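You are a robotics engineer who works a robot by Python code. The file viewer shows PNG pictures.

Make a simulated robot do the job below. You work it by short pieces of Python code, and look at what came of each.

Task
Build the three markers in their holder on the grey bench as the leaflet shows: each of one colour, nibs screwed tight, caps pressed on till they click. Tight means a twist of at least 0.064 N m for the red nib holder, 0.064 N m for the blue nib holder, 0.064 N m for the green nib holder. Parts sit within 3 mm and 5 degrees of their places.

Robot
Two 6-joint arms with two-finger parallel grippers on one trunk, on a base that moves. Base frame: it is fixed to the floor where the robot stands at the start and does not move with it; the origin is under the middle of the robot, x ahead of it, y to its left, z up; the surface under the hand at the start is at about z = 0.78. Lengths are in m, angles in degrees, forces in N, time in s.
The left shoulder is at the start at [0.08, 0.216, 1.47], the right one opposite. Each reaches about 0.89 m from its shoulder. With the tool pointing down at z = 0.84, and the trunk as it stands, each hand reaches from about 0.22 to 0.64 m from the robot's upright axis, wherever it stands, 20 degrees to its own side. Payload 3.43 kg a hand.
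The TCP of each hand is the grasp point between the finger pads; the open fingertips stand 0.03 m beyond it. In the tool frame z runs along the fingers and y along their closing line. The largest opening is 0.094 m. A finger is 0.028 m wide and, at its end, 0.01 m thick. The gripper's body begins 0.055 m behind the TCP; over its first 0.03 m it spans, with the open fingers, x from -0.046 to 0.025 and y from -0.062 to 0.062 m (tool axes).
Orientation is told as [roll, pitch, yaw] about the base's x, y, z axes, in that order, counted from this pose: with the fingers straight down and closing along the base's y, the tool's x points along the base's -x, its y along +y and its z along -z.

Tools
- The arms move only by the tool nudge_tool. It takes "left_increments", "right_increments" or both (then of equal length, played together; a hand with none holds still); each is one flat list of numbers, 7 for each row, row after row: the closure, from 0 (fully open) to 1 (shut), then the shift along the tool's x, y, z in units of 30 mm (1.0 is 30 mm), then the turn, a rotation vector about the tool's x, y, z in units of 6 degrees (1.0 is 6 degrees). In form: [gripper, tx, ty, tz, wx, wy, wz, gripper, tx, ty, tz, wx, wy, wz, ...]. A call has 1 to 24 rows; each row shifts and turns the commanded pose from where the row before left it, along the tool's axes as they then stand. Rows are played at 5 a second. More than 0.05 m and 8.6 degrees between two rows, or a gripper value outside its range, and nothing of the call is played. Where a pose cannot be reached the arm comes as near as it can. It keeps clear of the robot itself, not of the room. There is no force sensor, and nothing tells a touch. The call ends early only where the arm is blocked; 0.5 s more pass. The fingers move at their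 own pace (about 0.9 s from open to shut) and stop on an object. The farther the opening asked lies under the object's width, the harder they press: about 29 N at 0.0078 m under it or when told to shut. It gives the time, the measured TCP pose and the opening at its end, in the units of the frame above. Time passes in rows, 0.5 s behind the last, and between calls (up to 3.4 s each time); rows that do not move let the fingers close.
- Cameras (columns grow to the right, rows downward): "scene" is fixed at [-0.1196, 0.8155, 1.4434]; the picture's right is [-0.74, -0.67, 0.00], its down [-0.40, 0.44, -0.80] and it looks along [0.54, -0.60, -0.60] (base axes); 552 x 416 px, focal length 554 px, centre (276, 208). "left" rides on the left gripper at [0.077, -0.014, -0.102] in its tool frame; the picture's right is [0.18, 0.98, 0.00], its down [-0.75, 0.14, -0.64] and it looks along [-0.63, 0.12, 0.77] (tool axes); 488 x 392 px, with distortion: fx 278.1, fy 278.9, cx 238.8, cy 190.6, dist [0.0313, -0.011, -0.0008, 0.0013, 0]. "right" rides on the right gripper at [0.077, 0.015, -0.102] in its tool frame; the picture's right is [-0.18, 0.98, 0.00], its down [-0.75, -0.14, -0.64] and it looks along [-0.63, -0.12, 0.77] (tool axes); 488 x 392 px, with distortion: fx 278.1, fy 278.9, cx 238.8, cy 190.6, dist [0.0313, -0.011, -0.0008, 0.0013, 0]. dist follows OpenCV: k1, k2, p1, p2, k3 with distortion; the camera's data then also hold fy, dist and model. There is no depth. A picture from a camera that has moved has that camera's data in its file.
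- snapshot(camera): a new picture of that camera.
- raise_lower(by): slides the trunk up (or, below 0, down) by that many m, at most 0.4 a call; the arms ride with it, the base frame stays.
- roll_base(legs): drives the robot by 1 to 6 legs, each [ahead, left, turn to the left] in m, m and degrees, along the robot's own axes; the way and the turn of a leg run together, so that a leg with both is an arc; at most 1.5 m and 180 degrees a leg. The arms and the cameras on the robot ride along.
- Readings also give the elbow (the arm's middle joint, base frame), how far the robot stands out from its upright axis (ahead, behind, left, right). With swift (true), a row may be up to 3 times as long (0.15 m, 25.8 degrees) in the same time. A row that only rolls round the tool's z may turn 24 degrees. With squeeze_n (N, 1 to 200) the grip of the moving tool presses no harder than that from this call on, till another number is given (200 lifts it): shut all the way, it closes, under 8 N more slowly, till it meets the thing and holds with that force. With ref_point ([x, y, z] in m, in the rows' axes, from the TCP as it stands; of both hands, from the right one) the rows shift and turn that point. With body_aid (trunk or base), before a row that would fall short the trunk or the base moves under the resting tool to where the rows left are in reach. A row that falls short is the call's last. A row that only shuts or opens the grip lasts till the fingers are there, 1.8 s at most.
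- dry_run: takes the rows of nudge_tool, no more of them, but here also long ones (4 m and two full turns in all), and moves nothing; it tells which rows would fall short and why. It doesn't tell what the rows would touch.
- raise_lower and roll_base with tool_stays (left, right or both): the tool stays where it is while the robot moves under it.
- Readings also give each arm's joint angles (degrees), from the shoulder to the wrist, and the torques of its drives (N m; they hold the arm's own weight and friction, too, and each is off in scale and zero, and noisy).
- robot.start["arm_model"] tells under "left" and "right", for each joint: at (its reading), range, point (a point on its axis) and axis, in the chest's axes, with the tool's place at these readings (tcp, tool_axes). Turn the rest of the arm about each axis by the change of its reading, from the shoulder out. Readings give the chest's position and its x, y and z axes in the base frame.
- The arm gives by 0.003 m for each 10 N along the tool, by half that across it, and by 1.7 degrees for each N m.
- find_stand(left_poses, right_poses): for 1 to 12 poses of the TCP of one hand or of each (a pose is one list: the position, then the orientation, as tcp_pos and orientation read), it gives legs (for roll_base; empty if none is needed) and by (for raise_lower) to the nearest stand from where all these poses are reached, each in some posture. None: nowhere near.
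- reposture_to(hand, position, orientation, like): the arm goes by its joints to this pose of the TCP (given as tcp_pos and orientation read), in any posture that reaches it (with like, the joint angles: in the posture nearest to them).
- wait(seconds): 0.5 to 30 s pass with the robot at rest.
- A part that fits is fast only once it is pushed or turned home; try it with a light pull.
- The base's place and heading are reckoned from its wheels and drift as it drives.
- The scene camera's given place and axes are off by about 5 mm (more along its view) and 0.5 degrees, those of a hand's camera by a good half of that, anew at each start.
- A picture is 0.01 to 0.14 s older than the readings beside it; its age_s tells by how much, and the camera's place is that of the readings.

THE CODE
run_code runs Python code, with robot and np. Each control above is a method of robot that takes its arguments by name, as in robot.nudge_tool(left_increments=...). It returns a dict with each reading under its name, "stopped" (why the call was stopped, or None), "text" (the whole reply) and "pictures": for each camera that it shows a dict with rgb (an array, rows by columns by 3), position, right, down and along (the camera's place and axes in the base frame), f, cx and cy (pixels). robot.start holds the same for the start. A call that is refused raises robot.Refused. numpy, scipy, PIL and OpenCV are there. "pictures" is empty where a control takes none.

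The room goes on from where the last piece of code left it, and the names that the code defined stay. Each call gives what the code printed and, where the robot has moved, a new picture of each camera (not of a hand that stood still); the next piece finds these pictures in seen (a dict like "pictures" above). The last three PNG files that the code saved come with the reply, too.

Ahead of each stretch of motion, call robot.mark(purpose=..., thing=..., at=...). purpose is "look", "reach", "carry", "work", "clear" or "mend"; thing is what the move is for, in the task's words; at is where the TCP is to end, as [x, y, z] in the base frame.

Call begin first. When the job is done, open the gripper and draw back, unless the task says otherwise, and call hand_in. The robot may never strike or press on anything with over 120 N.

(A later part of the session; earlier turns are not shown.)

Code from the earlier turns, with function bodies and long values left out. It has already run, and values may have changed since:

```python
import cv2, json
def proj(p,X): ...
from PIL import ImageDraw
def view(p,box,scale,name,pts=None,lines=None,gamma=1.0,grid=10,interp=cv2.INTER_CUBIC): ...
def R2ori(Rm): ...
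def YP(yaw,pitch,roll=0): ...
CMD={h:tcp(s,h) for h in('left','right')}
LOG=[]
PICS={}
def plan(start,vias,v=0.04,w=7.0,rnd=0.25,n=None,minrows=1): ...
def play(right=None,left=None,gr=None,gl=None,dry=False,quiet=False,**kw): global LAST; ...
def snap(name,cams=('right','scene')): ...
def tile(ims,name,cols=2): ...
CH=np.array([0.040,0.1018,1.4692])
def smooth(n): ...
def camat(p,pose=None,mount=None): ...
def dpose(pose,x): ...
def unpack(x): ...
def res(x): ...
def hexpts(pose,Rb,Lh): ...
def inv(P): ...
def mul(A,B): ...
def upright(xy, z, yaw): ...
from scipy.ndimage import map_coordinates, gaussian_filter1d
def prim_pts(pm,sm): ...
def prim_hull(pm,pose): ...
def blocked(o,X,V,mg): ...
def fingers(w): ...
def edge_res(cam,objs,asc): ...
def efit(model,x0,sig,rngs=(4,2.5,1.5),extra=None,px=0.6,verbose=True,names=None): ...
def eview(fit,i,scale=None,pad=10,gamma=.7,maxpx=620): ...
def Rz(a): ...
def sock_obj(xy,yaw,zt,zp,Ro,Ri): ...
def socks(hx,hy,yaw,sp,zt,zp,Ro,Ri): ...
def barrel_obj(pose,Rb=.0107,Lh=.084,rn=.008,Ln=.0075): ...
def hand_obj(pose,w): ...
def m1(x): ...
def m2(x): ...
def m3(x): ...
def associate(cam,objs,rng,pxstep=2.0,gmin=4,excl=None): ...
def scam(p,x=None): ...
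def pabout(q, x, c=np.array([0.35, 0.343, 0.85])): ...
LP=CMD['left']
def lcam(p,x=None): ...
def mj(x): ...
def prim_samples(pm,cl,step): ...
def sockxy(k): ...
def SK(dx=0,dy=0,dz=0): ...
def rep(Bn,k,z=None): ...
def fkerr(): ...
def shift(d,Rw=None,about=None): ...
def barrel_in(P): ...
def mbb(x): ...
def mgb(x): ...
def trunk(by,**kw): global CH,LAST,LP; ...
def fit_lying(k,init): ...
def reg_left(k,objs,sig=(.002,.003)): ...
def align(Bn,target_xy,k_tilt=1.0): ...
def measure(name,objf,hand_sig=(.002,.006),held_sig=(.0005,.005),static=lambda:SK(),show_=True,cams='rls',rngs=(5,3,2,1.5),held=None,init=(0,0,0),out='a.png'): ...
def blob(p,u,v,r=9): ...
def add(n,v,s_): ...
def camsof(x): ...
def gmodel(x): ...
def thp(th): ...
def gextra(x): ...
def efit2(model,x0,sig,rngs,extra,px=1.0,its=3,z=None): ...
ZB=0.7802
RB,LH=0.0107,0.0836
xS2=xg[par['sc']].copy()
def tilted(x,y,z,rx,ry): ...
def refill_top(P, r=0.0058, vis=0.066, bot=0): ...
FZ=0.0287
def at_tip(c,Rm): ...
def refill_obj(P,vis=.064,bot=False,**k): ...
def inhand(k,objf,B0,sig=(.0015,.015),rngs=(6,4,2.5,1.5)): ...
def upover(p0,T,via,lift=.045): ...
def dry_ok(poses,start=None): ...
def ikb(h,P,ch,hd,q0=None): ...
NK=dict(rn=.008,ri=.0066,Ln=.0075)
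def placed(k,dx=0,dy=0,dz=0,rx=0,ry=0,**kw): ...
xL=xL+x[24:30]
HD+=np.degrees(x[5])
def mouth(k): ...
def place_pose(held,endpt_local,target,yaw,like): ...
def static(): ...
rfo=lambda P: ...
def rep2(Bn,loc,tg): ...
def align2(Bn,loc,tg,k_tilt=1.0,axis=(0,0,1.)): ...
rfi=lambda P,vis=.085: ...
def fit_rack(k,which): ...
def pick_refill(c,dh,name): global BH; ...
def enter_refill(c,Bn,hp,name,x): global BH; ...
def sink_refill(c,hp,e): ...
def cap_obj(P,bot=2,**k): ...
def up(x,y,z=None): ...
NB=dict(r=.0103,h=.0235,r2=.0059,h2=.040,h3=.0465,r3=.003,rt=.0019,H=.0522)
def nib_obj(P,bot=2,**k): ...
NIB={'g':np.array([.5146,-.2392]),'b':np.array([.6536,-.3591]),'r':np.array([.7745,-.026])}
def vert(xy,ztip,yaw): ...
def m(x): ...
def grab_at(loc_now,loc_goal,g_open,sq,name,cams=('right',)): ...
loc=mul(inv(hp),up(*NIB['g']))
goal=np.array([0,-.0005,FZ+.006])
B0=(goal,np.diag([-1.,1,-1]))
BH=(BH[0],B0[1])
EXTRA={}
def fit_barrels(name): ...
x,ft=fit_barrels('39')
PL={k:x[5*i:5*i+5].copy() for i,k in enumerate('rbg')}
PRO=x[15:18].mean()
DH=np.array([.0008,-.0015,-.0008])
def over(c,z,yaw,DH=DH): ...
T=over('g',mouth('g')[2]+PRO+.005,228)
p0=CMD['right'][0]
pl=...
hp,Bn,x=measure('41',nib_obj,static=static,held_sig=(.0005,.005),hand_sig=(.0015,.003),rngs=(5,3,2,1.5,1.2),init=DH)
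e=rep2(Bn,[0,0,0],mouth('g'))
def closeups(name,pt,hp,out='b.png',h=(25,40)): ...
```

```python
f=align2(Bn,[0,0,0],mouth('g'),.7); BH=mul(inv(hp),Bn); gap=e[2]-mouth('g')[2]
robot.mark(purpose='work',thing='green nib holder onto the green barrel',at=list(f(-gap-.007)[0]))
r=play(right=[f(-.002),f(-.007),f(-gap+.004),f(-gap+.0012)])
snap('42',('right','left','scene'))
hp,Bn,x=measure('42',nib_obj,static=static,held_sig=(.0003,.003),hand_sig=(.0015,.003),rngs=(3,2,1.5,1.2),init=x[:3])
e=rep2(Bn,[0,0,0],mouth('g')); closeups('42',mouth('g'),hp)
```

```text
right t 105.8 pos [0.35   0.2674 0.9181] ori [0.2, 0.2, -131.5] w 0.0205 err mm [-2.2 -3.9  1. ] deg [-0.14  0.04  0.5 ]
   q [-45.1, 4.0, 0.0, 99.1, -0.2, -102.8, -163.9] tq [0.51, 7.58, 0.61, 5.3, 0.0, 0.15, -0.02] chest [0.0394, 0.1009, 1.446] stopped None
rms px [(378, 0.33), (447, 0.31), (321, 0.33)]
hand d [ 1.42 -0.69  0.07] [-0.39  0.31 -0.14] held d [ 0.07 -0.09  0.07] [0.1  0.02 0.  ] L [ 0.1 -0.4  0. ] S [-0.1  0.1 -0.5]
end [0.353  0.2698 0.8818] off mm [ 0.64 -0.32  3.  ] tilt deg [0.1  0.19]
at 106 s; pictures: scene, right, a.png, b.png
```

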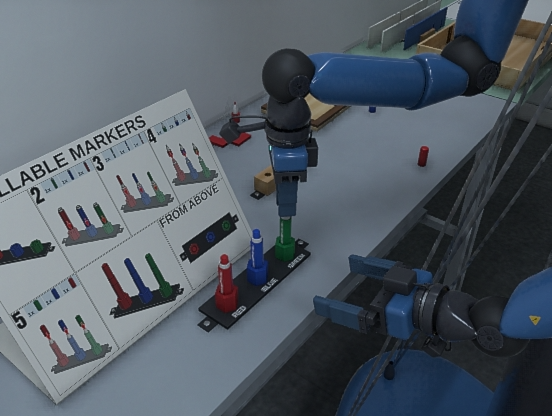

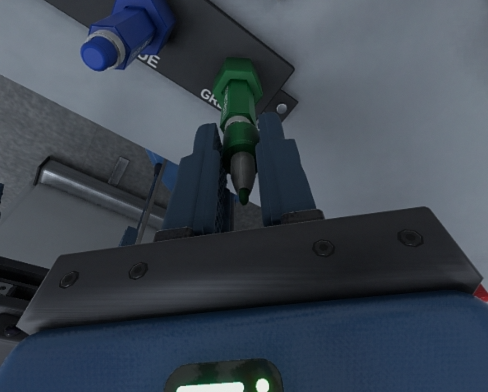

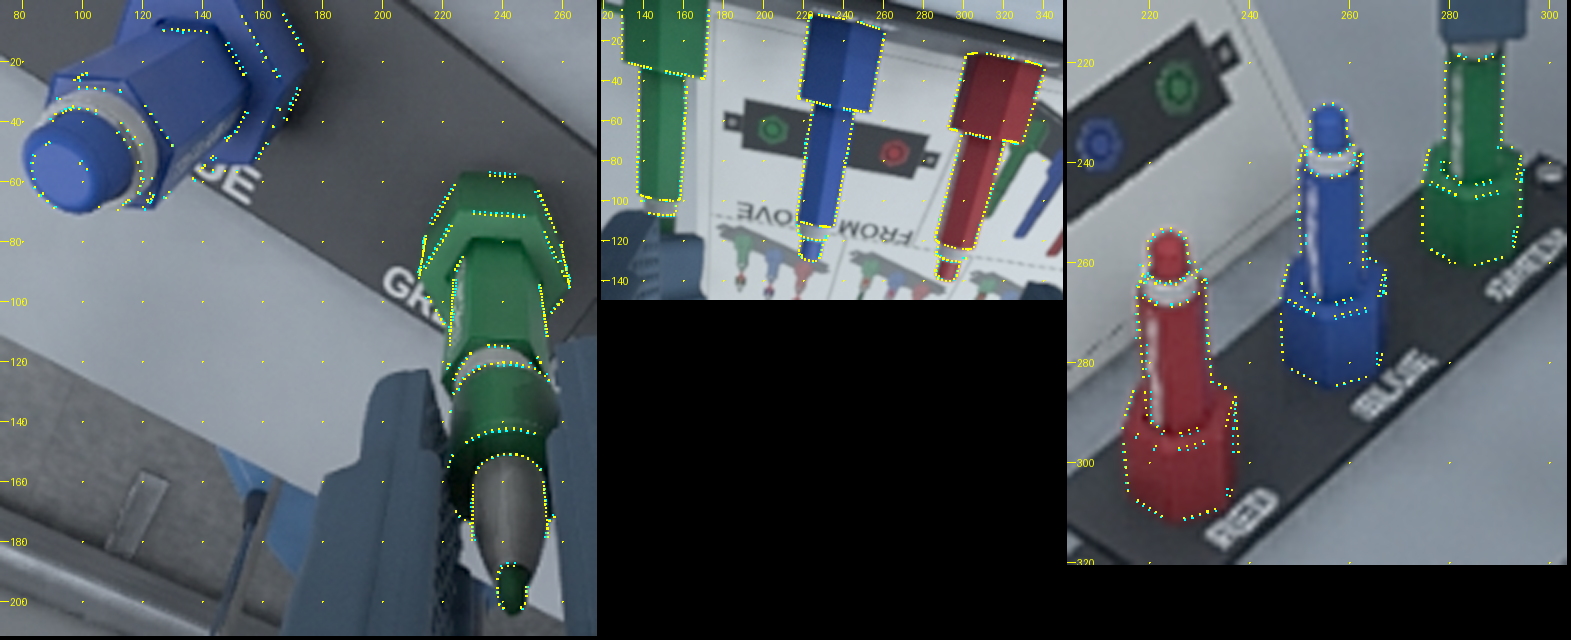

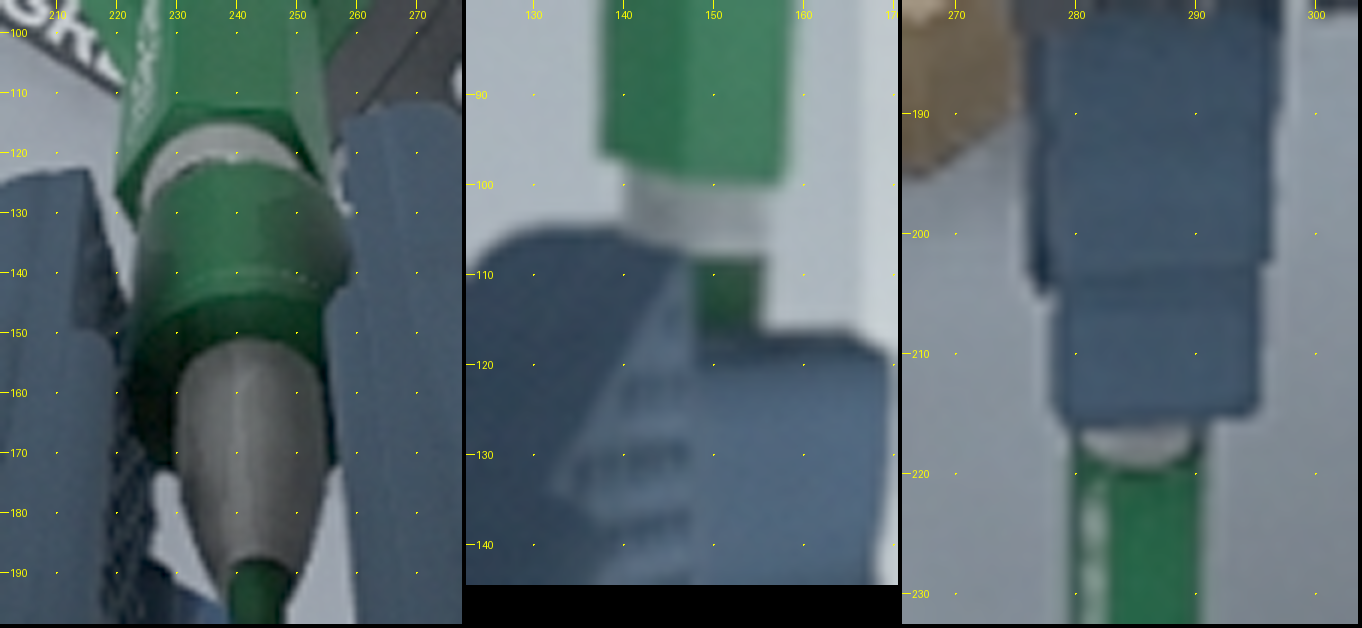

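```python
def coarse(name,objf,static,held,center,span=(.004,.004,.004),step=.0006,cams='rl'):
    pR=PICS[name+'_r']; cmd=pR['cmd']; hp=dpose(cmd,np.r_[center,0,0,0])
    st=static(); ho=[objf(mul(hp,held))] if objf else []; ob=st+[hand_obj(hp,pR['w'])]+ho
    G=np.stack(np.meshgrid(*[np.arange(-a,a+1e-9,step) for a in span],indexing='ij'),-1).reshape(-1,3); score=np.zeros(len(G))
    for cn in cams:
        cam=camat(pR,hp) if cn=='r' else lcam(PICS[name+'_l'],xL)
        ob2=ob+([hand_obj(LP,.094)] if cn=='l' else [])
        img=cam['rgb'].astype(np.float32); gx=cv2.Sobel(cv2.GaussianBlur(img,(0,0),.7),-1,1,0)/8; gy=cv2.Sobel(cv2.GaussianBlur(img,(0,0),.7),-1,0,1)/8
        for oi,pi,sm,e,nr,wt in associate(cam,ob2,5,gmin=0):
            moving=(oi>=len(st))
            if (cn=='r')==moving: continue
            t,Rm=ob2[oi]['pose']; X=prim_pts(ob2[oi]['prims'][pi],sm)@Rm.T+t
            uv=proj(cam,(X[None]+(G if moving else -G)[:,None]).reshape(-1,3)); co=[uv[:,1],uv[:,0]]; N=np.tile(nr,(len(G),1))
            g=np.sqrt(sum((map_coordinates(gx[...,c],co,order=1)*N[:,0]+map_coordinates(gy[...,c],co,order=1)*N[:,1])**2 for c in range(3)))
            score+=np.minimum(g,25).reshape(len(G),-1).sum(1)*(2 if cn=='l' else 1)
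    score*=np.exp(-.02*((G/np.array(span))**2).sum(1)); return center+G[score.argmax()]
def meas(name,objf,center,held=None,span=(.004,.004,.003),held_sig=(.0003,.003),**k):
    held=BH if held is None else held
    c=coarse(name,objf,static,held,np.array(center,float),span); print('coarse',(c*1000).round(1))
    return measure(name,objf,static=static,held_sig=held_sig,hand_sig=(.001,.003),rngs=(2,1.5,1.2),init=c,held=held,**k)
hp,Bn,x=meas('42',nib_obj,[0,-.001,-.001])
e=rep2(Bn,[0,0,0],mouth('g'))
```

```text
coarse [-0.4 -2.  -2.8]
rms px [(492, 0.34), (441, 0.3), (318, 0.32)]
hand d [-0.17 -1.86 -2.69] [-0.21  0.17  0.15] held d [ 0.01 -0.11  0.1 ] [ 0.1  -0.01  0.  ] L [ 0.  -0.4  0. ] S [-0.1  0.2 -0.4]
end [0.3515 0.2687 0.879 ] off mm [-0.91 -1.42  0.2 ] tilt deg [-0.03  0.03]
at 106 s; pictures: a.png
```

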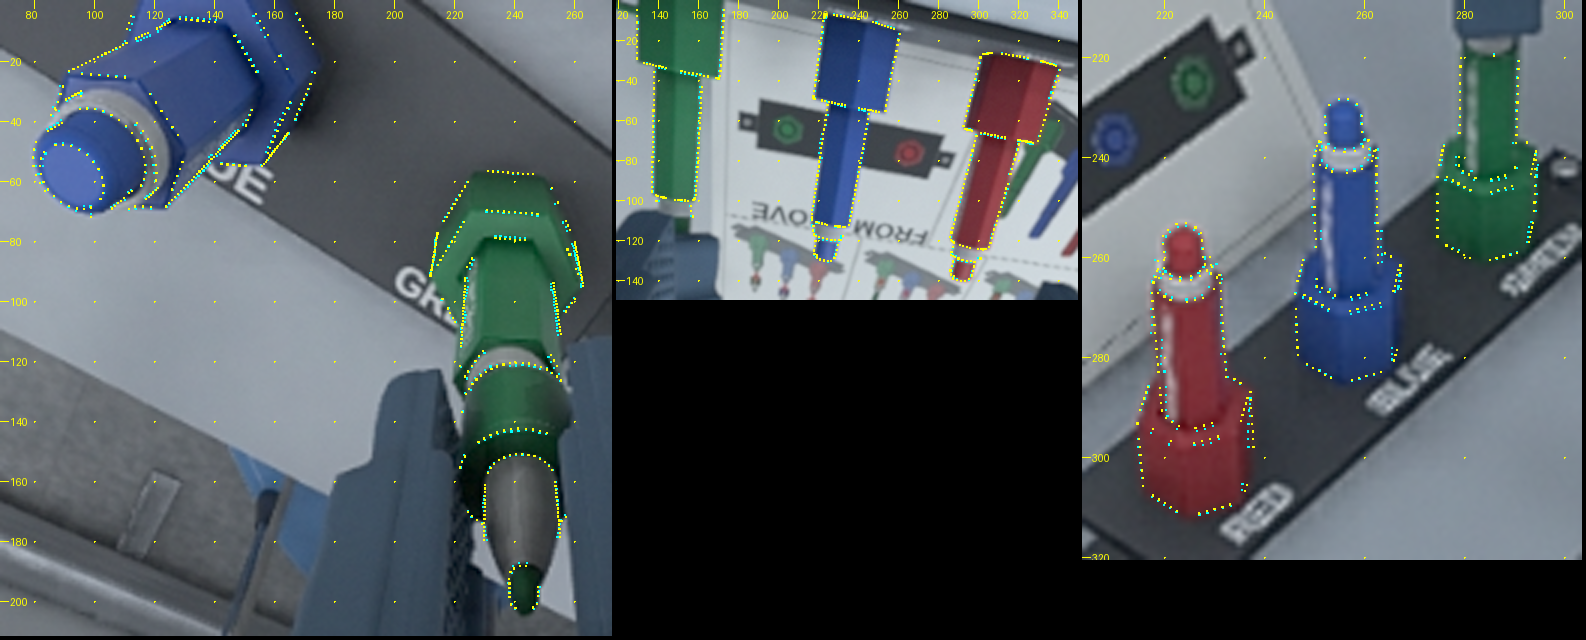

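```python
TOP={k:'refill' for k in 'rbg'}; ZNIB={k:LH for k in 'rbg'}
def marker(k,v,top=None):
    b=placed(k,*v); P=b['pose']; ax=P[1][:,2]; top=TOP[k] if top is None else top
    if top=='refill': return [b,refill_obj((P[0]+ax*(LH+NK['Ln']+PRO),P[1]),vis=PRO)]
    b['prims']=b['prims'][:1]; b['prims'][0]['top']=2; n=nib_obj((P[0]+ax*ZNIB[k],P[1]),bot=0)
    if top=='nib': return [b,n]
    n['prims']=n['prims'][:1]; return [b,n,cap_obj((P[0]+ax*(ZNIB[k]+NB['h']),P[1]),bot=0)]
def static(PLx=None): 
    PLx=PL if PLx is None else PLx
    return SK()+[o for k in 'rbg' for o in marker(k,PLx[k])]
def axis_pt(k,h,v=None): 
    P=placed(k,*(PL[k] if v is None else v))['pose']; return P[0]+P[1][:,2]*h
def meas(name,objf,center,held=None,span=(.004,.004,.003),held_sig=(.0004,.003),lean=.008,dzs=.0002,tgt=None,rngs=(2,1.5,1.2),upd=True,nocoarse=False):
    global PL
    held=BH if held is None else held
    c=np.array(center,float) if nocoarse else coarse(name,objf,static,held,np.array(center,float),span)
    pR,pL,pS=[PICS.get(name+'_'+c_) for c_ in 'rls']; cmd=pR['cmd']
    def pls(x): return {k:PL[k]+x[24+5*i:29+5*i] for i,k in enumerate('rbg')}
    def m(x):
        hp=dpose(cmd,x[:6]); ob=static(pls(x))+[hand_obj(hp,pR['w'])]+([objf(mul(hp,dpose(held,x[6:12])))] if objf else [])
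        return [(camat(pR,hp),ob),(lcam(pL,xL+x[12:18]),ob+[hand_obj(LP,.094)]),(scam(pS,xS2+x[18:24]),ob)]
    sg=[.001]*3+[.003]*3+[held_sig[0]]*3+[held_sig[1]]*3+[.0005]*3+[.001]*3+[.001]*3+[.001]*3
    for k in 'rbg': sg+=([.0003,.0003,dzs,lean,lean] if k==tgt else [.0002,.0002,.0001,.003,.003])
    x0=np.zeros(39); x0[:3]=c
    import io,contextlib
    with contextlib.redirect_stdout(io.StringIO()): x,sd,ft,_=efit2(m,x0,sg,rngs,lambda x:np.zeros(0),px=.6,its=3)
    hp=dpose(cmd,x[:6]); Bn=mul(hp,dpose(held,x[6:12]))
    print('rms',[(len(r),round(float(np.sqrt((r**2).mean())),2)) for r in [edge_res(v[0],v[1],a) for v,a in zip(*ft)]],'hand d',(x[:3]*1000).round(2),np.degrees(x[3:6]).round(2),'held d',(x[6:9]*1000).round(2),np.degrees(x[9:12]).round(2))
    if upd: PL=pls(x)
    if tgt: print('barrel',tgt,(pls(x)[tgt]*1000).round(1))
    tile([eview(ft,i,None,maxpx=700) for i in range(3)],'a.png',3)
    return hp,Bn,x
hp,Bn,x=meas('42',nib_obj,x[:3],tgt='g',nocoarse=True)
e=rep2(Bn,[0,0,0],mouth('g')); print(mouth('g'))
```

```text
rms [(502, 0.34), (441, 0.3), (316, 0.33)] hand d [-0.12 -2.04 -2.69] [-0.13  0.16  0.2 ] held d [-0.02 -0.12  0.16] [0.12 0.   0.  ]
barrel g [  0.6  -0.7   1.2   8.2 -16.2]
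end [0.3515 0.2685 0.879 ] off mm [-0.35 -1.36  0.04] tilt deg [-0.02 -0.07]
[0.35183494 0.26988631 0.87891975]
at 106 s; pictures: a.png
```

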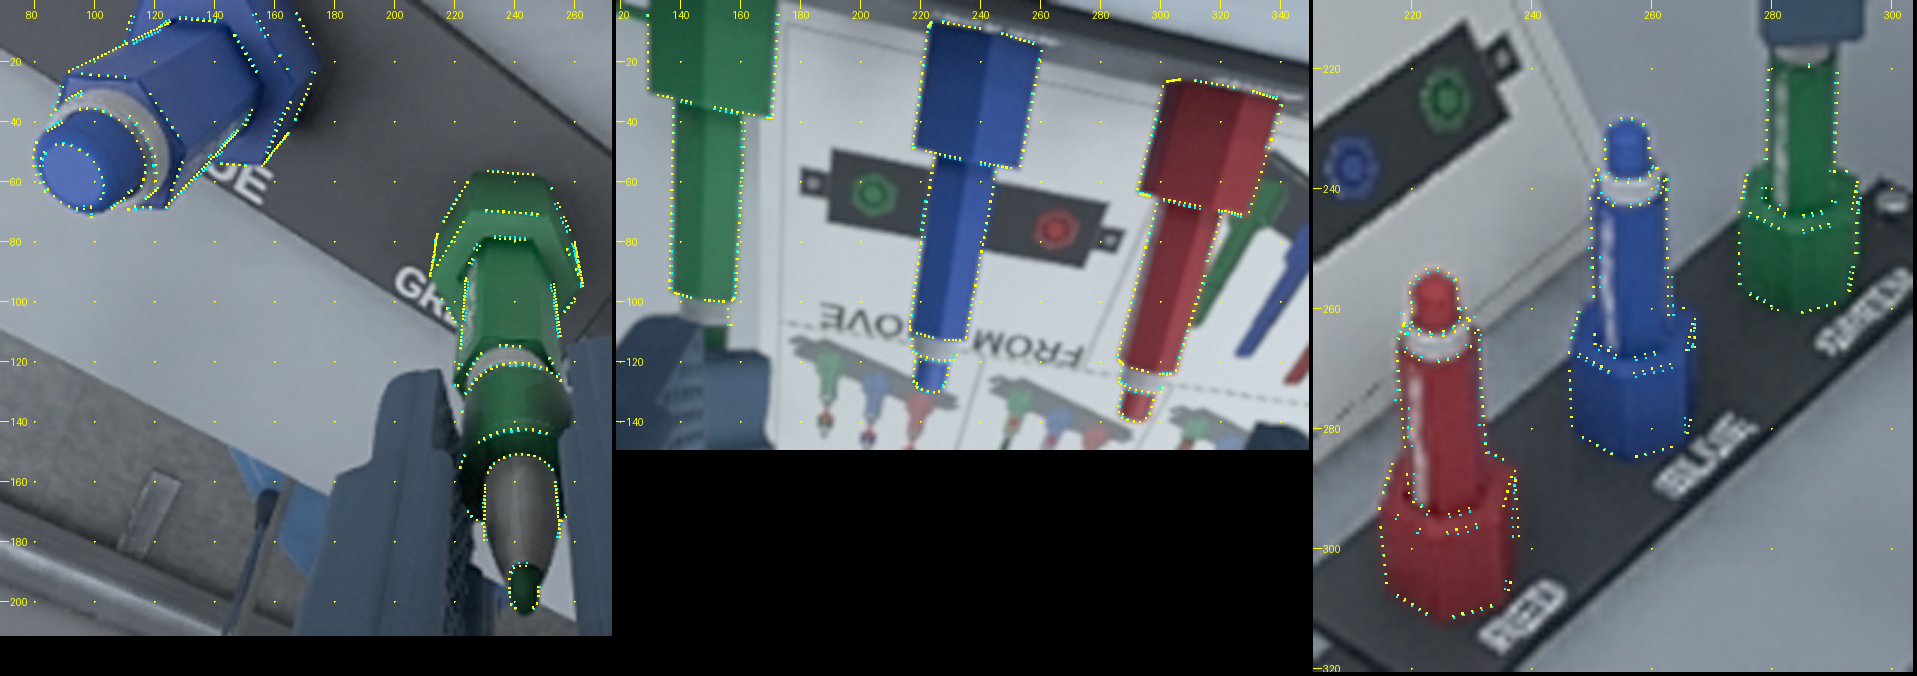

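```python
_m=np.zeros((392,488),np.uint8)
cv2.fillPoly(_m,[np.array([(149,105),(133,101),(118,112),(60,150),(0,215),(0,392),(488,392),(488,250),(380,172),(347,138),(331,138),(311,177),(325,250),(130,225),(150,155)],np.int32)],1)
def exL(uv): return _m[np.clip(uv[:,1].round().astype(int),0,391),np.clip(uv[:,0].round().astype(int),0,487)]>0
def local(name,hp,Bn,k,objf,h0,rad=.014,top=None,show_=True,sig=.001):
    """relative fit of held part and barrel top from the edges near the joint"""
    pR,pL,pS=[PICS.get(name+'_'+c_) for c_ in 'rls']; held=mul(inv(hp),Bn); c0=axis_pt(k,h0)
    def m(x):
        hp2=(hp[0]+x[:3]+x[3:6],hp[1]); v=PL[k]+[x[3],x[4],x[5],0,0]; mk=marker(k,v,top)
        mk[0]['pose']=(mk[0]['pose'][0],mk[0]['pose'][1]@Rz(x[6]))
        ob=mk+[hand_obj(hp2,pR['w']),objf(mul(hp2,dpose(held,np.r_[x[7:10],0,0,0])))]; out=[]
        for cam,ex in((camat(pR,hp2),None),(lcam(pL,xL),exL),(scam(pS,xS2+np.r_[x[10:13],0,0,0]),None)):
            u0=proj(cam,c0)[0]; rp=rad*cam['f']/np.linalg.norm(c0-cam['position'])*1.25
            out.append((cam,ob,(lambda uv,u0=u0,rp=rp,ex=ex:(np.linalg.norm(uv-u0,axis=1)>rp)|(ex(uv) if ex else False))))
        return out
    x,sd,ft=efit(m,np.zeros(13),[sig,sig,sig,.0005,.0005,.0001,4,.0003,.0003,.0003,.0007,.0007,.0007],rngs=(2,1.5,1.2),px=.4,verbose=False)
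    B2=mul((hp[0]+x[:3]+x[3:6],hp[1]),dpose(held,np.r_[x[7:10],0,0,0])); tg=c0+x[3:6]
    print('local off mm',((B2[0]-tg)*1000).round(2),'hex yaw',round(x[6],1),'n',[sum(len(a[2]) for a in asc) for asc in ft[1]])
    if show_: tile([eview(ft,i,sc_,pad=6) for i,sc_ in zip(range(3),(9,12,14)) if ft[1][i]],'b.png',3)
    return B2[0]-tg
off=local('42',hp,Bn,'g',nib_obj,LH+NK['Ln'])
h41,B41,x41=meas('41',nib_obj,[.0008,-.0004,-.0018],tgt='g',nocoarse=True,upd=False)
o41=local('41',h41,B41,'g',nib_obj,LH+NK['Ln'],rad=.022,show_=False)
```

```text
local off mm [-0.19 -2.26 -1.78] hex yaw -4.1 n [80, 28, 3]
rms [(516, 0.33), (458, 0.3), (345, 0.34)] hand d [ 0.51 -0.52 -2.07] [-0.1   0.29 -0.1 ] held d [ 0.05  0.01 -0.1 ] [ 0.   -0.02 -0.  ]
barrel g [  0.7  -0.5   1.4   7.5 -11.6]
local off mm [ 0.51  2.02 16.22] hex yaw -4.7 n [127, 41, 37]
at 106 s; pictures: b.png, a.png
```

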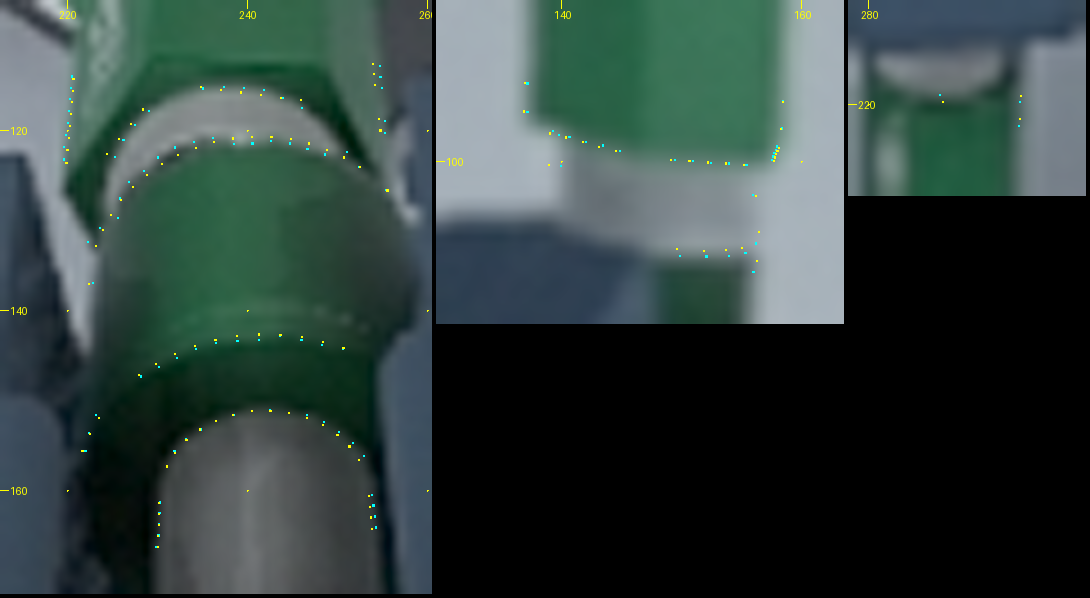

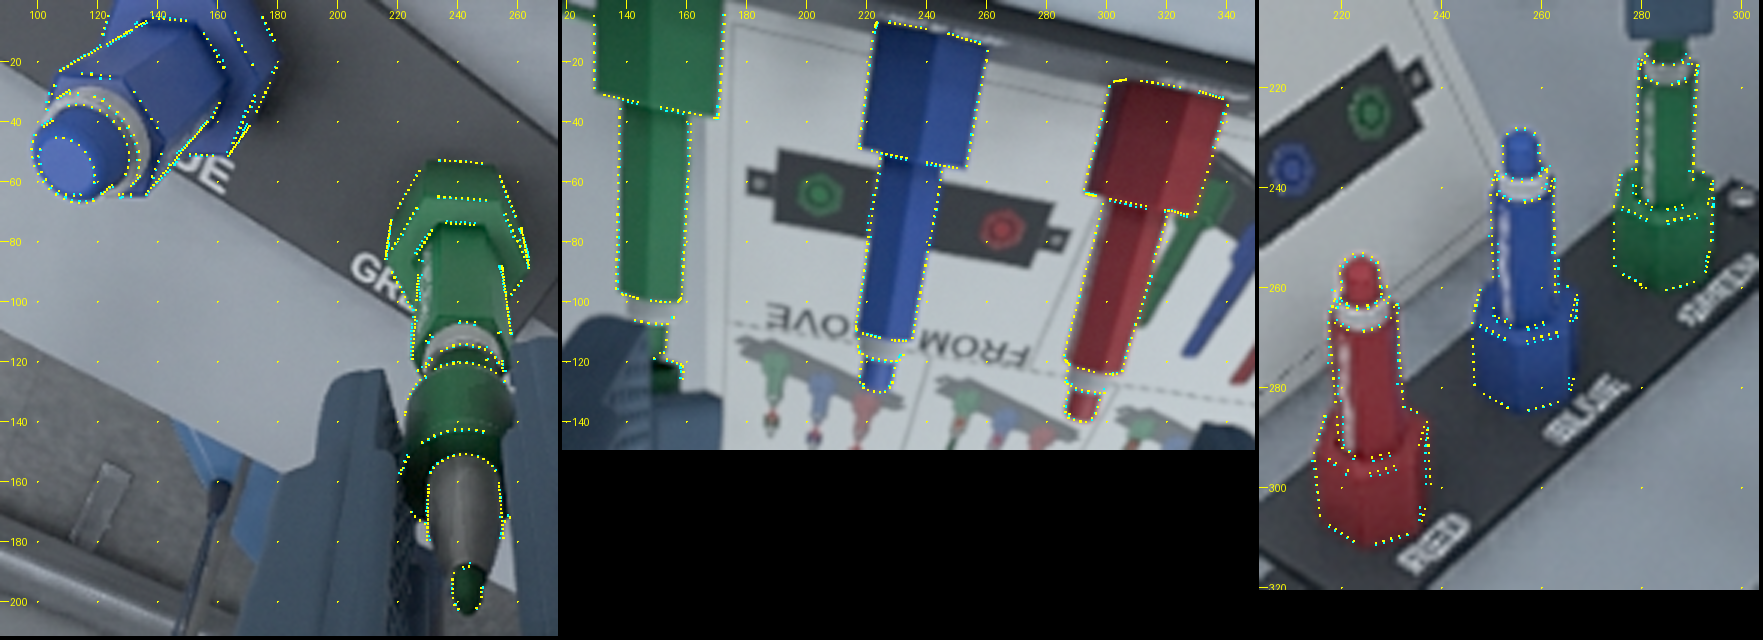

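```python
import io,contextlib
YAWB={k:0. for k in 'rbg'}
def marker(k,v,top=None):
    b=placed(k,*v[:5]); P=b['pose']; b['pose']=(P[0],P[1]@Rz(v[5] if len(v)>5 else 0)); ax=P[1][:,2]; top=TOP[k] if top is None else top
    b['prims'][1]['bot']=0
    if top=='refill':
        b['prims'].append(dict(k='circ',r=NK['rn'],z0=LH+.0002,near=True,on=1))
        return [b,refill_obj((P[0]+ax*(LH+NK['Ln']+PRO),P[1]),vis=PRO)]
    b['prims']=b['prims'][:1]; b['prims'][0]['top']=2; n=nib_obj((P[0]+ax*ZNIB[k],P[1]),bot=0)
    if top=='nib': return [b,n]
    n['prims']=n['prims'][:1]; return [b,n,cap_obj((P[0]+ax*(ZNIB[k]+NB['h']),P[1]),bot=0)]
PL={k:np.r_[v[:5],0] for k,v in PL.items()}
def mouth(k): return axis_pt(k,LH+NK['Ln'])
def axis_pt(k,h,v=None): 
    P=placed(k,*(PL[k] if v is None else v)[:5])['pose']; return P[0]+P[1][:,2]*h
def meas(name,objf,center,held=None,span=(.004,.004,.003),held_sig=(.0005,.003),lean=.008,dzs=.0002,tgt=None,rngs=(2,1.5,1.2),upd=True,nocoarse=False,zoom=None):
    global PL
    held=BH if held is None else held
    c=np.array(center,float) if nocoarse else coarse(name,objf,static,held,np.array(center,float),span)
    pR,pL,pS=[PICS.get(name+'_'+c_) for c_ in 'rls']; cmd=pR['cmd']
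    def pls(x): return {k:PL[k]+x[24+6*i:30+6*i] for i,k in enumerate('rbg')}
    def m(x):
        hp=dpose(cmd,x[:6]); st=static(pls(x))+[hand_obj(hp,pR['w'])]
        ho=lambda d:[objf(mul(hp,dpose(held,x[6:12]+np.r_[d,0,0,0])))] if objf else []
        return [(camat(pR,hp),st+ho([x[42],0,0])),(lcam(pL,xL+x[12:18]),st+ho([0,0,0]),exL),(scam(pS,xS2+x[18:24]),st+ho([0,0,0]))]
    sg=np.array([.001]*3+[.003]*3+[held_sig[0]*1.5,held_sig[0],held_sig[0]*1.5]+[held_sig[1]]*3+[.0005]*3+[.001]*3+[.001]*3+[.001]*3+sum([([.0003,.0003,dzs,lean,lean,4] if k==tgt else [.0002,.0002,.0001,.003,.003,2]) for k in 'rbg'],[])+[.0008])
    x0=np.zeros(43); x0[:3]=c; z=np.zeros(43); W=(1/.9,1/.4,1/.7)
    for rng in rngs:
        vs=m(x0+z*sg); asc=[associate(v[0],v[1],rng,pxstep=(2,1.2,2)[i],excl=v[2] if len(v)>2 else None) for i,v in enumerate(vs)]
        def f(z): return np.concatenate([z]+[edge_res(v[0],v[1],a)*w for v,a,w in zip(m(x0+z*sg),asc,W)])
        for it in range(3):
            r0=f(z); J=np.stack([(f(z+1e-3*e_)-r0)/1e-3 for e_ in np.eye(43)],1); dz=np.linalg.lstsq(J,-r0,rcond=None)[0]
            for a in(1,.5,.25,.1):
                if (f(z+a*dz)**2).sum()<(r0**2).sum(): z=z+a*dz; break
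    x=x0+z*sg; ft=(m(x),asc); hp=dpose(cmd,x[:6]); Bn=mul(hp,dpose(held,x[6:12]))
    print('rms',[(len(r),round(float(np.sqrt((r**2).mean())),2)) for r in [edge_res(v[0],v[1],a) for v,a in zip(*ft)]],'hand d',(x[:3]*1000).round(2),np.degrees(x[3:6]).round(2),'held d',(x[6:9]*1000).round(2),np.degrees(x[9:12]).round(2),'xr',round(x[42]*1000,2))
    if tgt: print('barrel',tgt,(pls(x)[tgt][:5]*1000).round(1),pls(x)[tgt][5].round(1))
    if upd: PL=pls(x)
    ims=[]
    for i,(sc_,hw,a,b) in enumerate(((6,42,55,65),(10,24,30,42),(12,20,35,25))):
        cam,objs=ft[0][i][:2]; u,v=proj(cam,axis_pt(tgt or 'b',zoom or LH+.007))[0]; x0_,y0_=max(0,int(u-hw)),max(0,int(v-a))
        im=view(cam,(x0_,y0_,u+hw,v+b),sc_,None,gamma=.65); d=ImageDraw.Draw(im)
        for oi,pi,sm,e_,nr,wt in asc[i]:
            t,Rm=objs[oi]['pose']
            for P,col in((e_,(0,255,255)),(proj(cam,prim_pts(objs[oi]['prims'][pi],sm)@Rm.T+t),(255,255,0))):
                for u_,v_ in P:
                    X,Y=(u_-x0_+.5)*sc_-.5,(v_-y0_+.5)*sc_-.5; d.rectangle([X-.6,Y-.6,X+.6,Y+.6],fill=col)
        ims.append(im)
    tile(ims,'a.png',3)
    return hp,Bn,x
PL['g']=np.array([0,-.0003,.0009,0.003,0,0])
h41,B41,x41=meas('41',nib_obj,[.0005,-.0008,-.0025],tgt='g',nocoarse=True); rep2(B41,[0,0,0],mouth('g'))
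import shutil; shutil.copy('a.png','b.png')
hp,Bn,x=meas('42',nib_obj,[0,-.0026,-.0027],tgt='g',nocoarse=True); e=rep2(Bn,[0,0,0],mouth('g')); print(mouth('g'))
```

```text
rms [(559, 0.32), (777, 0.26), (368, 0.35)] hand d [ 0.46 -0.89 -1.43] [ 0.04  0.19 -0.19] held d [-0.59 -0.03  0.41] [-0.01 -0.01 -0.  ] xr 0.4
barrel g [ 0.2 -0.8  1.2  1.3  0.2] -5.2
end [0.3516 0.2703 0.8945] off mm [-0.71  0.07 15.55] tilt deg [0.24 0.01]
rms [(541, 0.35), (764, 0.27), (334, 0.34)] hand d [ 0.05 -2.71 -1.03] [0.17 0.05 0.04] held d [-0.52 -0.07  0.21] [0.04 0.01 0.  ] xr 0.49
barrel g [ 0.4 -0.9  1.2 -0.5 -3.6] -5.5
end [0.3514 0.2676 0.8806] off mm [-0.75 -2.68  1.52] tilt deg [-0.2  -0.32]
[0.35217976 0.27030169 0.8790424 ]
at 106 s; pictures: b.png, a.png
```

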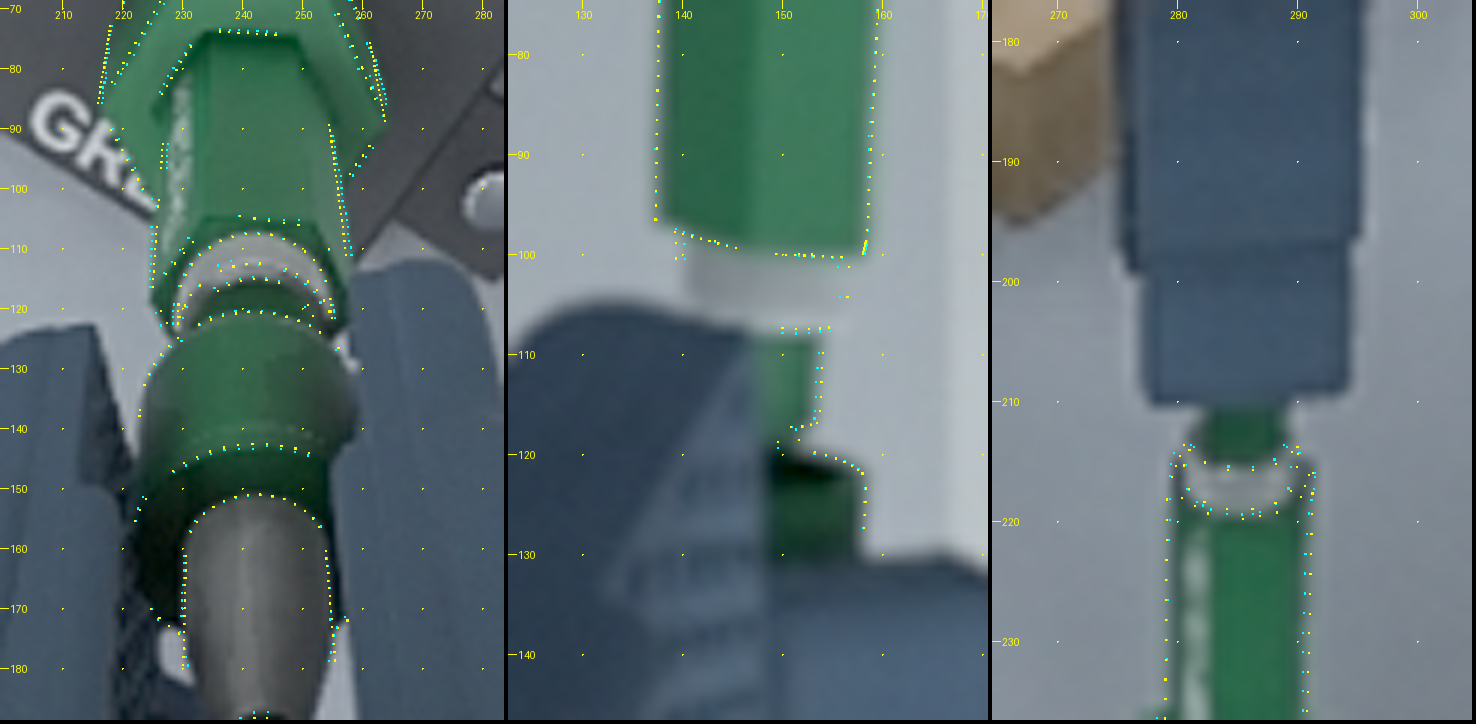

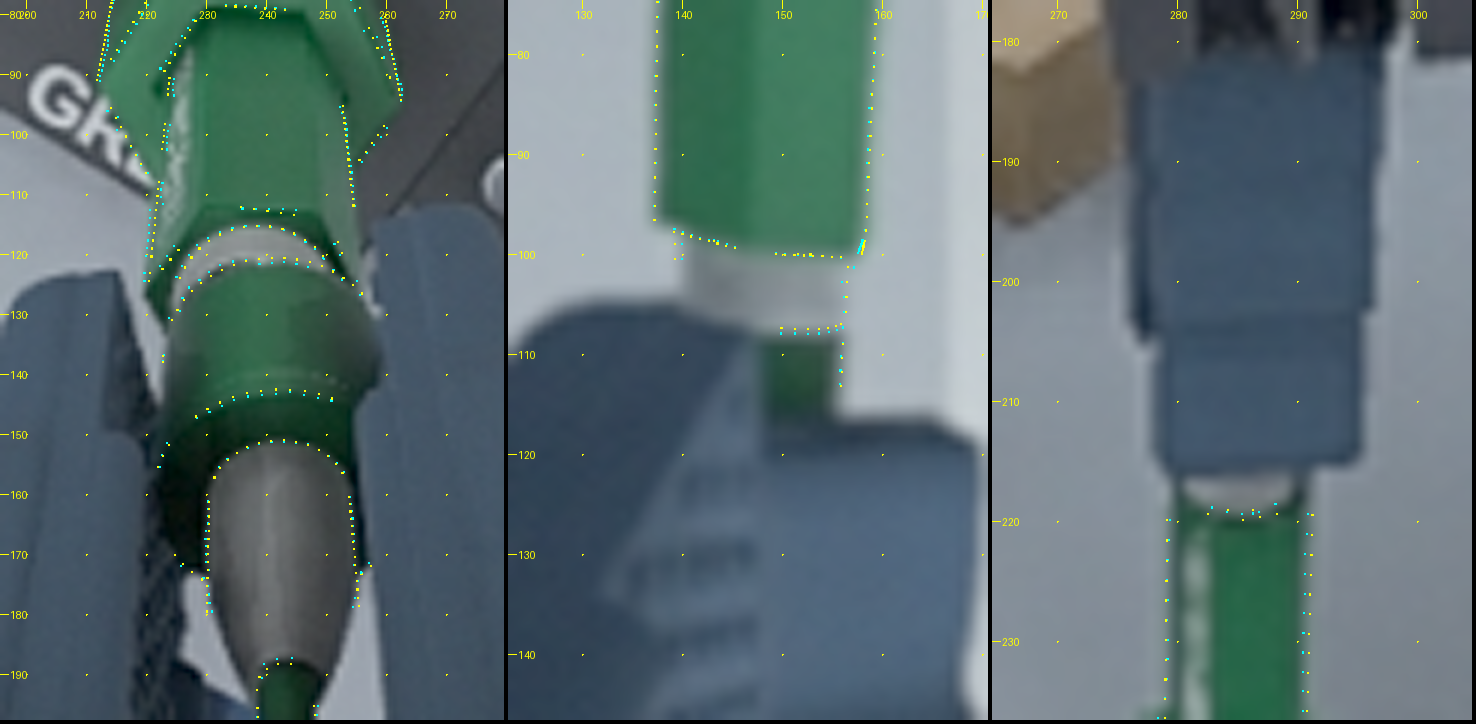

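```python
BH=mul(inv(hp),Bn)
r=play(right=[shift([.0005,.0018,.0002]),shift([.0006,.0024,0]),shift([.0006,.0024,-.0008])])
snap('43',('right','left','scene'))
hp,Bn,x=meas('43',nib_obj,[0,-.002,-.001],tgt='g'); e=rep2(Bn,[0,0,0],mouth('g'))
def jerr(n=8):
    for cmd,rr in LOG[-n:]:
        q=np.array(rr['right_joint angles']); qi,_=ikb('right',cmd['right'],np.array([CH[0],CH[1],CH[2]]),HD,q); print(rr['clock'],(q-qi).round(2),rr['right_joint torques'],((rr['right_tcp_pos']-cmd['right'][0])*1000).round(1))
jerr(14)
```

```text
right t 106.9 pos [0.3499 0.2705 0.9168] ori [0.2, 0.2, -131.5] w 0.0205 err mm [-2.9 -3.2  0.5] deg [-0.14  0.04  0.5 ]
   q [-45.3, 4.3, 0.0, 98.6, -0.2, -102.6, -163.7] tq [0.97, 7.99, 0.66, 5.76, -0.01, -0.02, -0.09] chest [0.0394, 0.1009, 1.446] stopped None
rms [(542, 0.33), (766, 0.26), (326, 0.34)] hand d [-0.71 -2.45 -0.51] [ 0.14  0.01 -0.  ] held d [-0.15 -0.04  0.01] [ 0.02 -0.01  0.  ] xr 0.43
barrel g [ 0.6 -1.   1.3 -2.  -5.1] -5.3
end [0.3512 0.2702 0.8803] off mm [-1.09 -0.16  1.15] tilt deg [-0.21 -0.3 ]
80.7 [-0.   -0.49  0.    0.74  0.2  -0.09 -0.13] [0.26, 10.16, 0.63, 5.26, 0.04, 0.18, 0.01] [-1.2 -3.6  0.5]
82.3 [-0.02 -0.58  0.    0.87  0.19 -0.11 -0.24] [0.78, 8.63, 0.61, 5.33, 0.05, 0.19, -0.04] [-2.5 -3.6  1.8]
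83.1 [-0.02 -0.68  0.    0.87  0.19 -0.01 -0.24] [0.46, 9.64, 0.68, 5.6, 0.06, 0.18, -0.02] [-2.6 -3.8  1.4]
85.4 [ 0.21 -0.21  0.    0.05  0.12 -0.01 -0.39] [0.02, 7.79, 0.56, 5.41, 0.04, 0.07, 0.02] [-1.5 -3.9 -0.3]
87.9 [-0.   -0.11  0.    0.19  0.07 -0.12 -0.06] [0.38, 7.81, 0.69, 5.29, 0.08, 0.1, -0.01] [-1.4 -2.2  0.2]
90.5 [ 0.15 -0.31  0.    0.42 -0.06 -0.2  -0.21] [1.22, 7.3, 0.67, 5.04, 0.08, 0.29, -0.07] [-1.3 -3.1  0.5]
91.5 [ 0.05 -0.29  0.    0.27  0.07 -0.01 -0.12] [0.64, 7.08, 0.45, 5.57, 0.04, 0.27, -0.06] [-1.  -4.2  0.9]
93.3 [-0.03 -0.57  0.    0.7   0.1   0.07 -0.07] [0.11, 6.02, 0.56, 5.41, 0.03, -0.1, -0.03] [-2.4 -4.6  0.7]
94.0 [ 0.07 -0.57  0.    0.6   0.1   0.17 -0.07] [0.62, 7.31, 0.7, 5.41, 0.04, 0.11, -0.04] [-2.5 -4.7  0.4]
97.4 [-0.14  0.41  0.   -0.9  -0.09  0.2   0.12] [0.04, 7.22, 0.54, 5.55, -0.08, 0.14, 0.02] [ 0.7 -2.4 -0.9]
100.6 [ 0.33  0.32  0.   -0.53 -0.19 -0.08 -0.36] [0.47, 7.82, 0.68, 4.95, 0.02, 0.14, -0.05] [-1.5 -3.7 -0.8]
104.6 [-0.15 -0.1   0.   -0.07 -0.01 -0.02  0.12] [1.04, 7.9, 0.64, 5.74, 0.07, 0.16, -0.03] [-0.6 -1.8 -0.9]
105.8 [ 0.01 -0.37  0.    0.51  0.02 -0.1  -0.49] [0.51, 7.58, 0.61, 5.3, 0.0, 0.15, -0.02] [-2.2 -3.9  1. ]
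106.9 [-0.12 -0.44  0.    0.59  0.02 -0.12 -0.36] [0.97, 7.99, 0.66, 5.76, -0.01, -0.02, -0.09] [-2.9 -3.2  0.5]
at 107 s; pictures: scene, a.png
```

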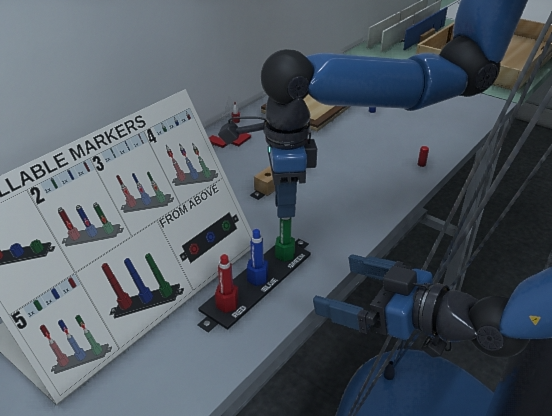

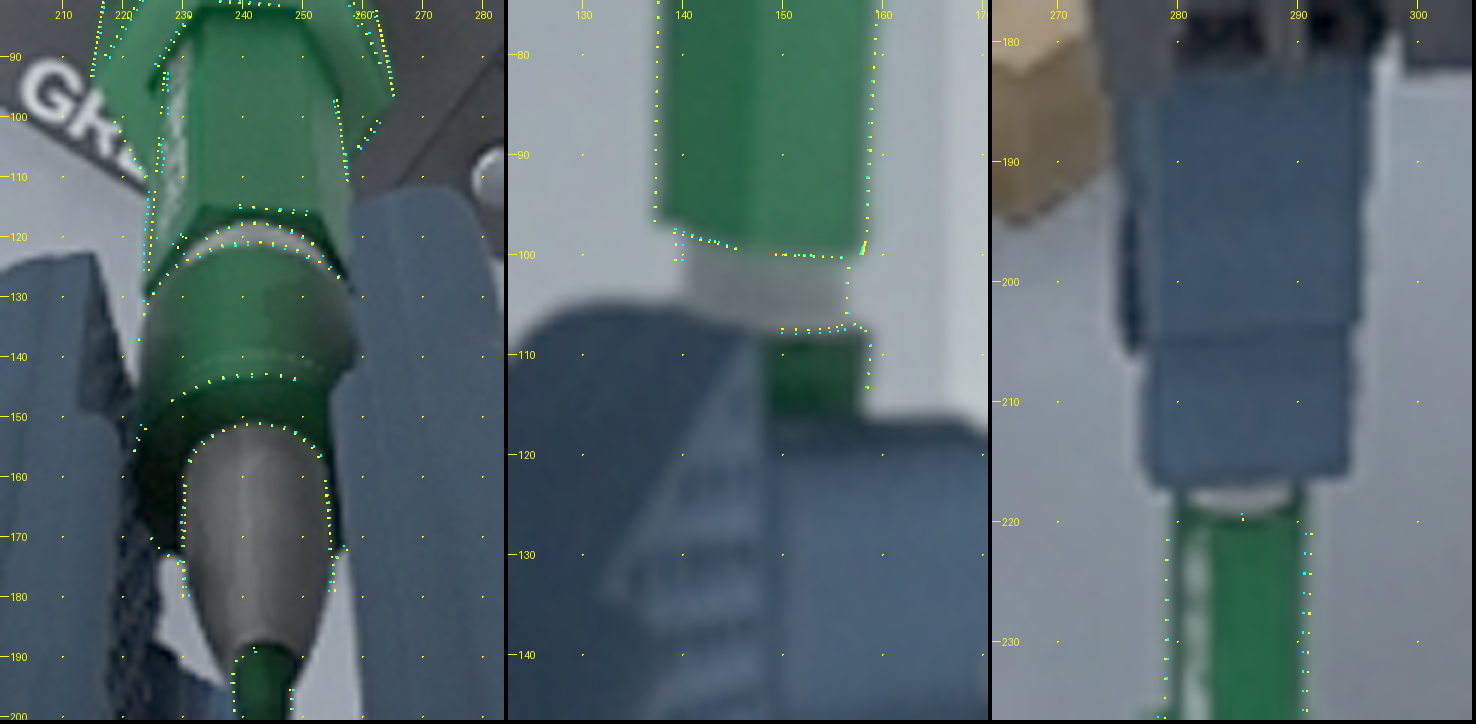

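```python
BH=mul(inv(hp),Bn)
r=play(right=[shift([.0011,.0001,-.0002]),shift([.0011,.0002,-.002]),shift([.0011,.0003,-.004])])
snap('44',('right','left','scene'))
hp,Bn,x=meas('44',nib_obj,[-.0005,-.002,.0005],tgt='g'); e=rep2(Bn,[0,0,0],mouth('g')); jerr(2)
```

```text
right t 107.8 pos [0.352  0.2709 0.9153] ori [0.0, 0.4, -131.6] w 0.0205 err mm [-1.9 -3.1  3. ] deg [0.14 0.06 0.4 ]
   q [-45.2, 4.4, 0.0, 98.2, -0.1, -102.2, -163.8] tq [0.42, 6.56, 0.59, 4.62, 0.01, 0.07, -0.02] chest [0.0389, 0.1008, 1.4461] stopped None
rms [(538, 0.31), (757, 0.25), (328, 0.33)] hand d [-1.13 -1.51  1.41] [0.11 0.03 0.07] held d [-0.21  0.08 -0.51] [0.01 0.01 0.  ] xr 1.18
barrel g [  0.7  -1.1   1.3 -15.9  -3.3] -5.6
end [0.3517 0.2712 0.8787] off mm [-0.8  -0.34 -0.4 ] tilt deg [-0.2  -0.28]
106.9 [-0.12 -0.44  0.    0.59  0.02 -0.12 -0.36] [0.97, 7.99, 0.66, 5.76, -0.01, -0.02, -0.09] [-2.9 -3.2  0.5]
107.8 [-0.14 -0.39  0.    0.98  0.12 -0.45 -0.33] [0.42, 6.56, 0.59, 4.62, 0.01, 0.07, -0.02] [-1.9 -3.1  3. ]
at 108 s; pictures: scene, a.png
```

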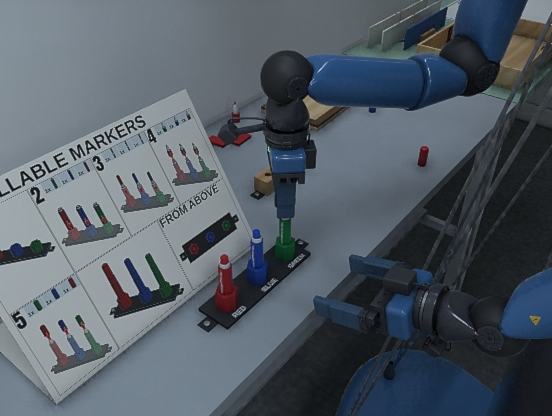

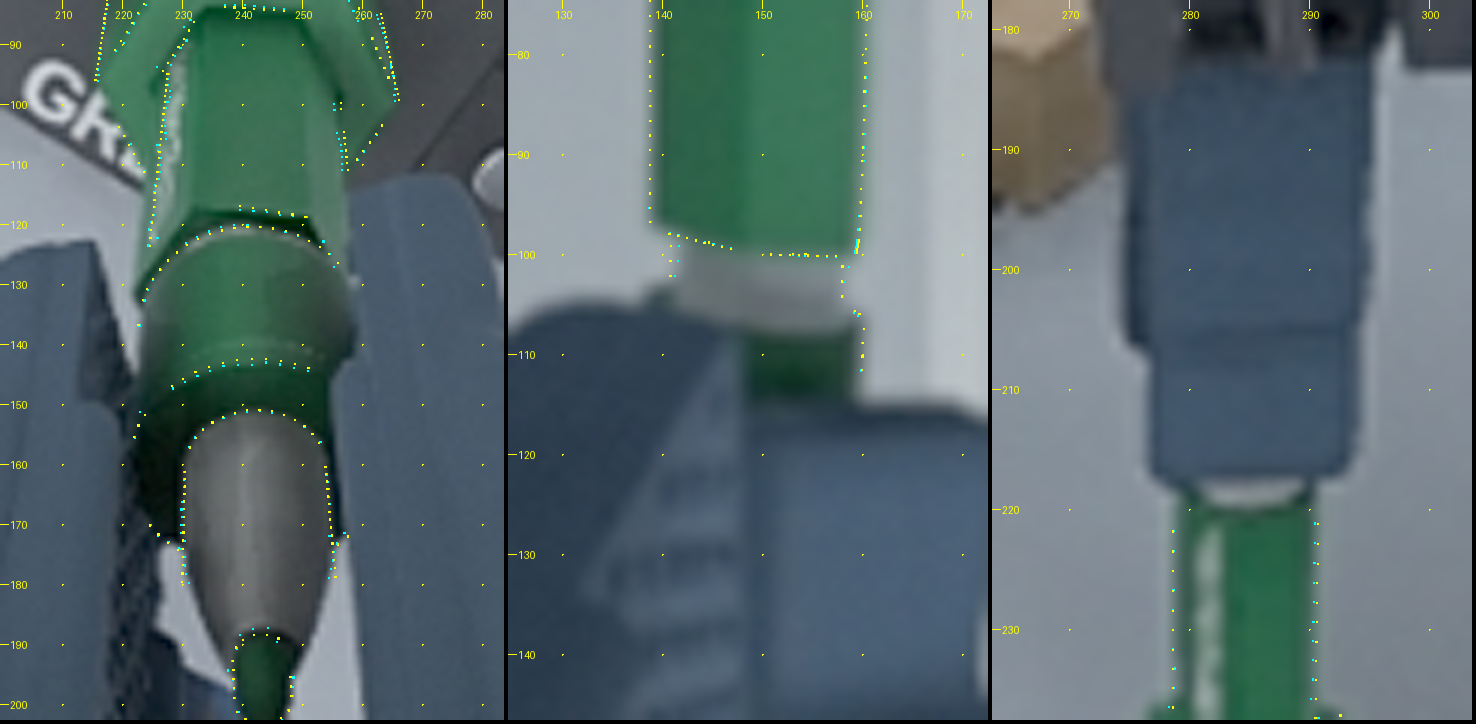

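```python
print(BH[0]); AX=np.array([-.0015,0,BH[0][2]])
def turn(deg,feed,dxy=(0,0),rate=8.4,ax=None):
    ax=AX if ax is None else ax
    p_,R_=CMD['right']; c=p_+R_@ax; n=int(np.ceil(abs(deg)/rate+1.6)); out=[]
    for u in smooth(n):
        Rm=Rz(-deg*u)@R_; out.append((c+[dxy[0]*u,dxy[1]*u,-feed*u]-Rm@ax,Rm))
    return out
robot.mark(purpose='work',thing='screw the green nib holder',at=list(CMD['right'][0]-[0,0,.007]))
r=play(right=turn(90,.001,(.0004,-.0006)))
snap('45',('right','left','scene'))
BH=mul(inv(hp),Bn)
hp,Bn,x=meas('45',nib_obj,[-.0005,-.002,.001],tgt='g',lean=.015,dzs=.0005); e=rep2(Bn,[0,0,0],mouth('g')); jerr(2); print(mouth('g'))
```

```text
[-0.00163262  0.00001115  0.03552039]
right t 110.8 pos [0.3519 0.2673 0.9129] ori [0.1, 0.3, 137.9] w 0.0205 err mm [-2.6 -4.3  1.6] deg [ 0.05 -0.   -0.1 ]
   q [-44.9, 4.3, 0.0, 97.9, -0.2, -102.3, -73.5] tq [0.53, 7.19, 0.65, 4.63, -0.07, 0.06, 0.01] chest [0.0391, 0.1009, 1.446] stopped None
rms [(305, 0.24), (791, 0.26), (378, 0.34)] hand d [-0.4  -1.79  0.98] [ 0.05  0.02 -0.17] held d [ 0.18 -0.13  0.65] [ 0.01 -0.01 -0.  ] xr 0.53
barrel g [ 0.7 -0.4  1.  -0.9 -3.7] -6.6
end [0.353  0.2707 0.8766] off mm [ 0.41 -0.1  -2.24] tilt deg [-0.15  0.16]
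107.8 [-0.14 -0.39  0.    0.98  0.12 -0.45 -0.33] [0.42, 6.56, 0.59, 4.62, 0.01, 0.07, -0.02] [-1.9 -3.1  3. ]
110.8 [-0.05 -0.46  0.    0.81  0.07 -0.22  0.19] [0.53, 7.19, 0.65, 4.63, -0.07, 0.06, 0.01] [-2.6 -4.3  1.6]
[0.35253816 0.27083592 0.87885191]
at 111 s; pictures: scene, right, a.png
```

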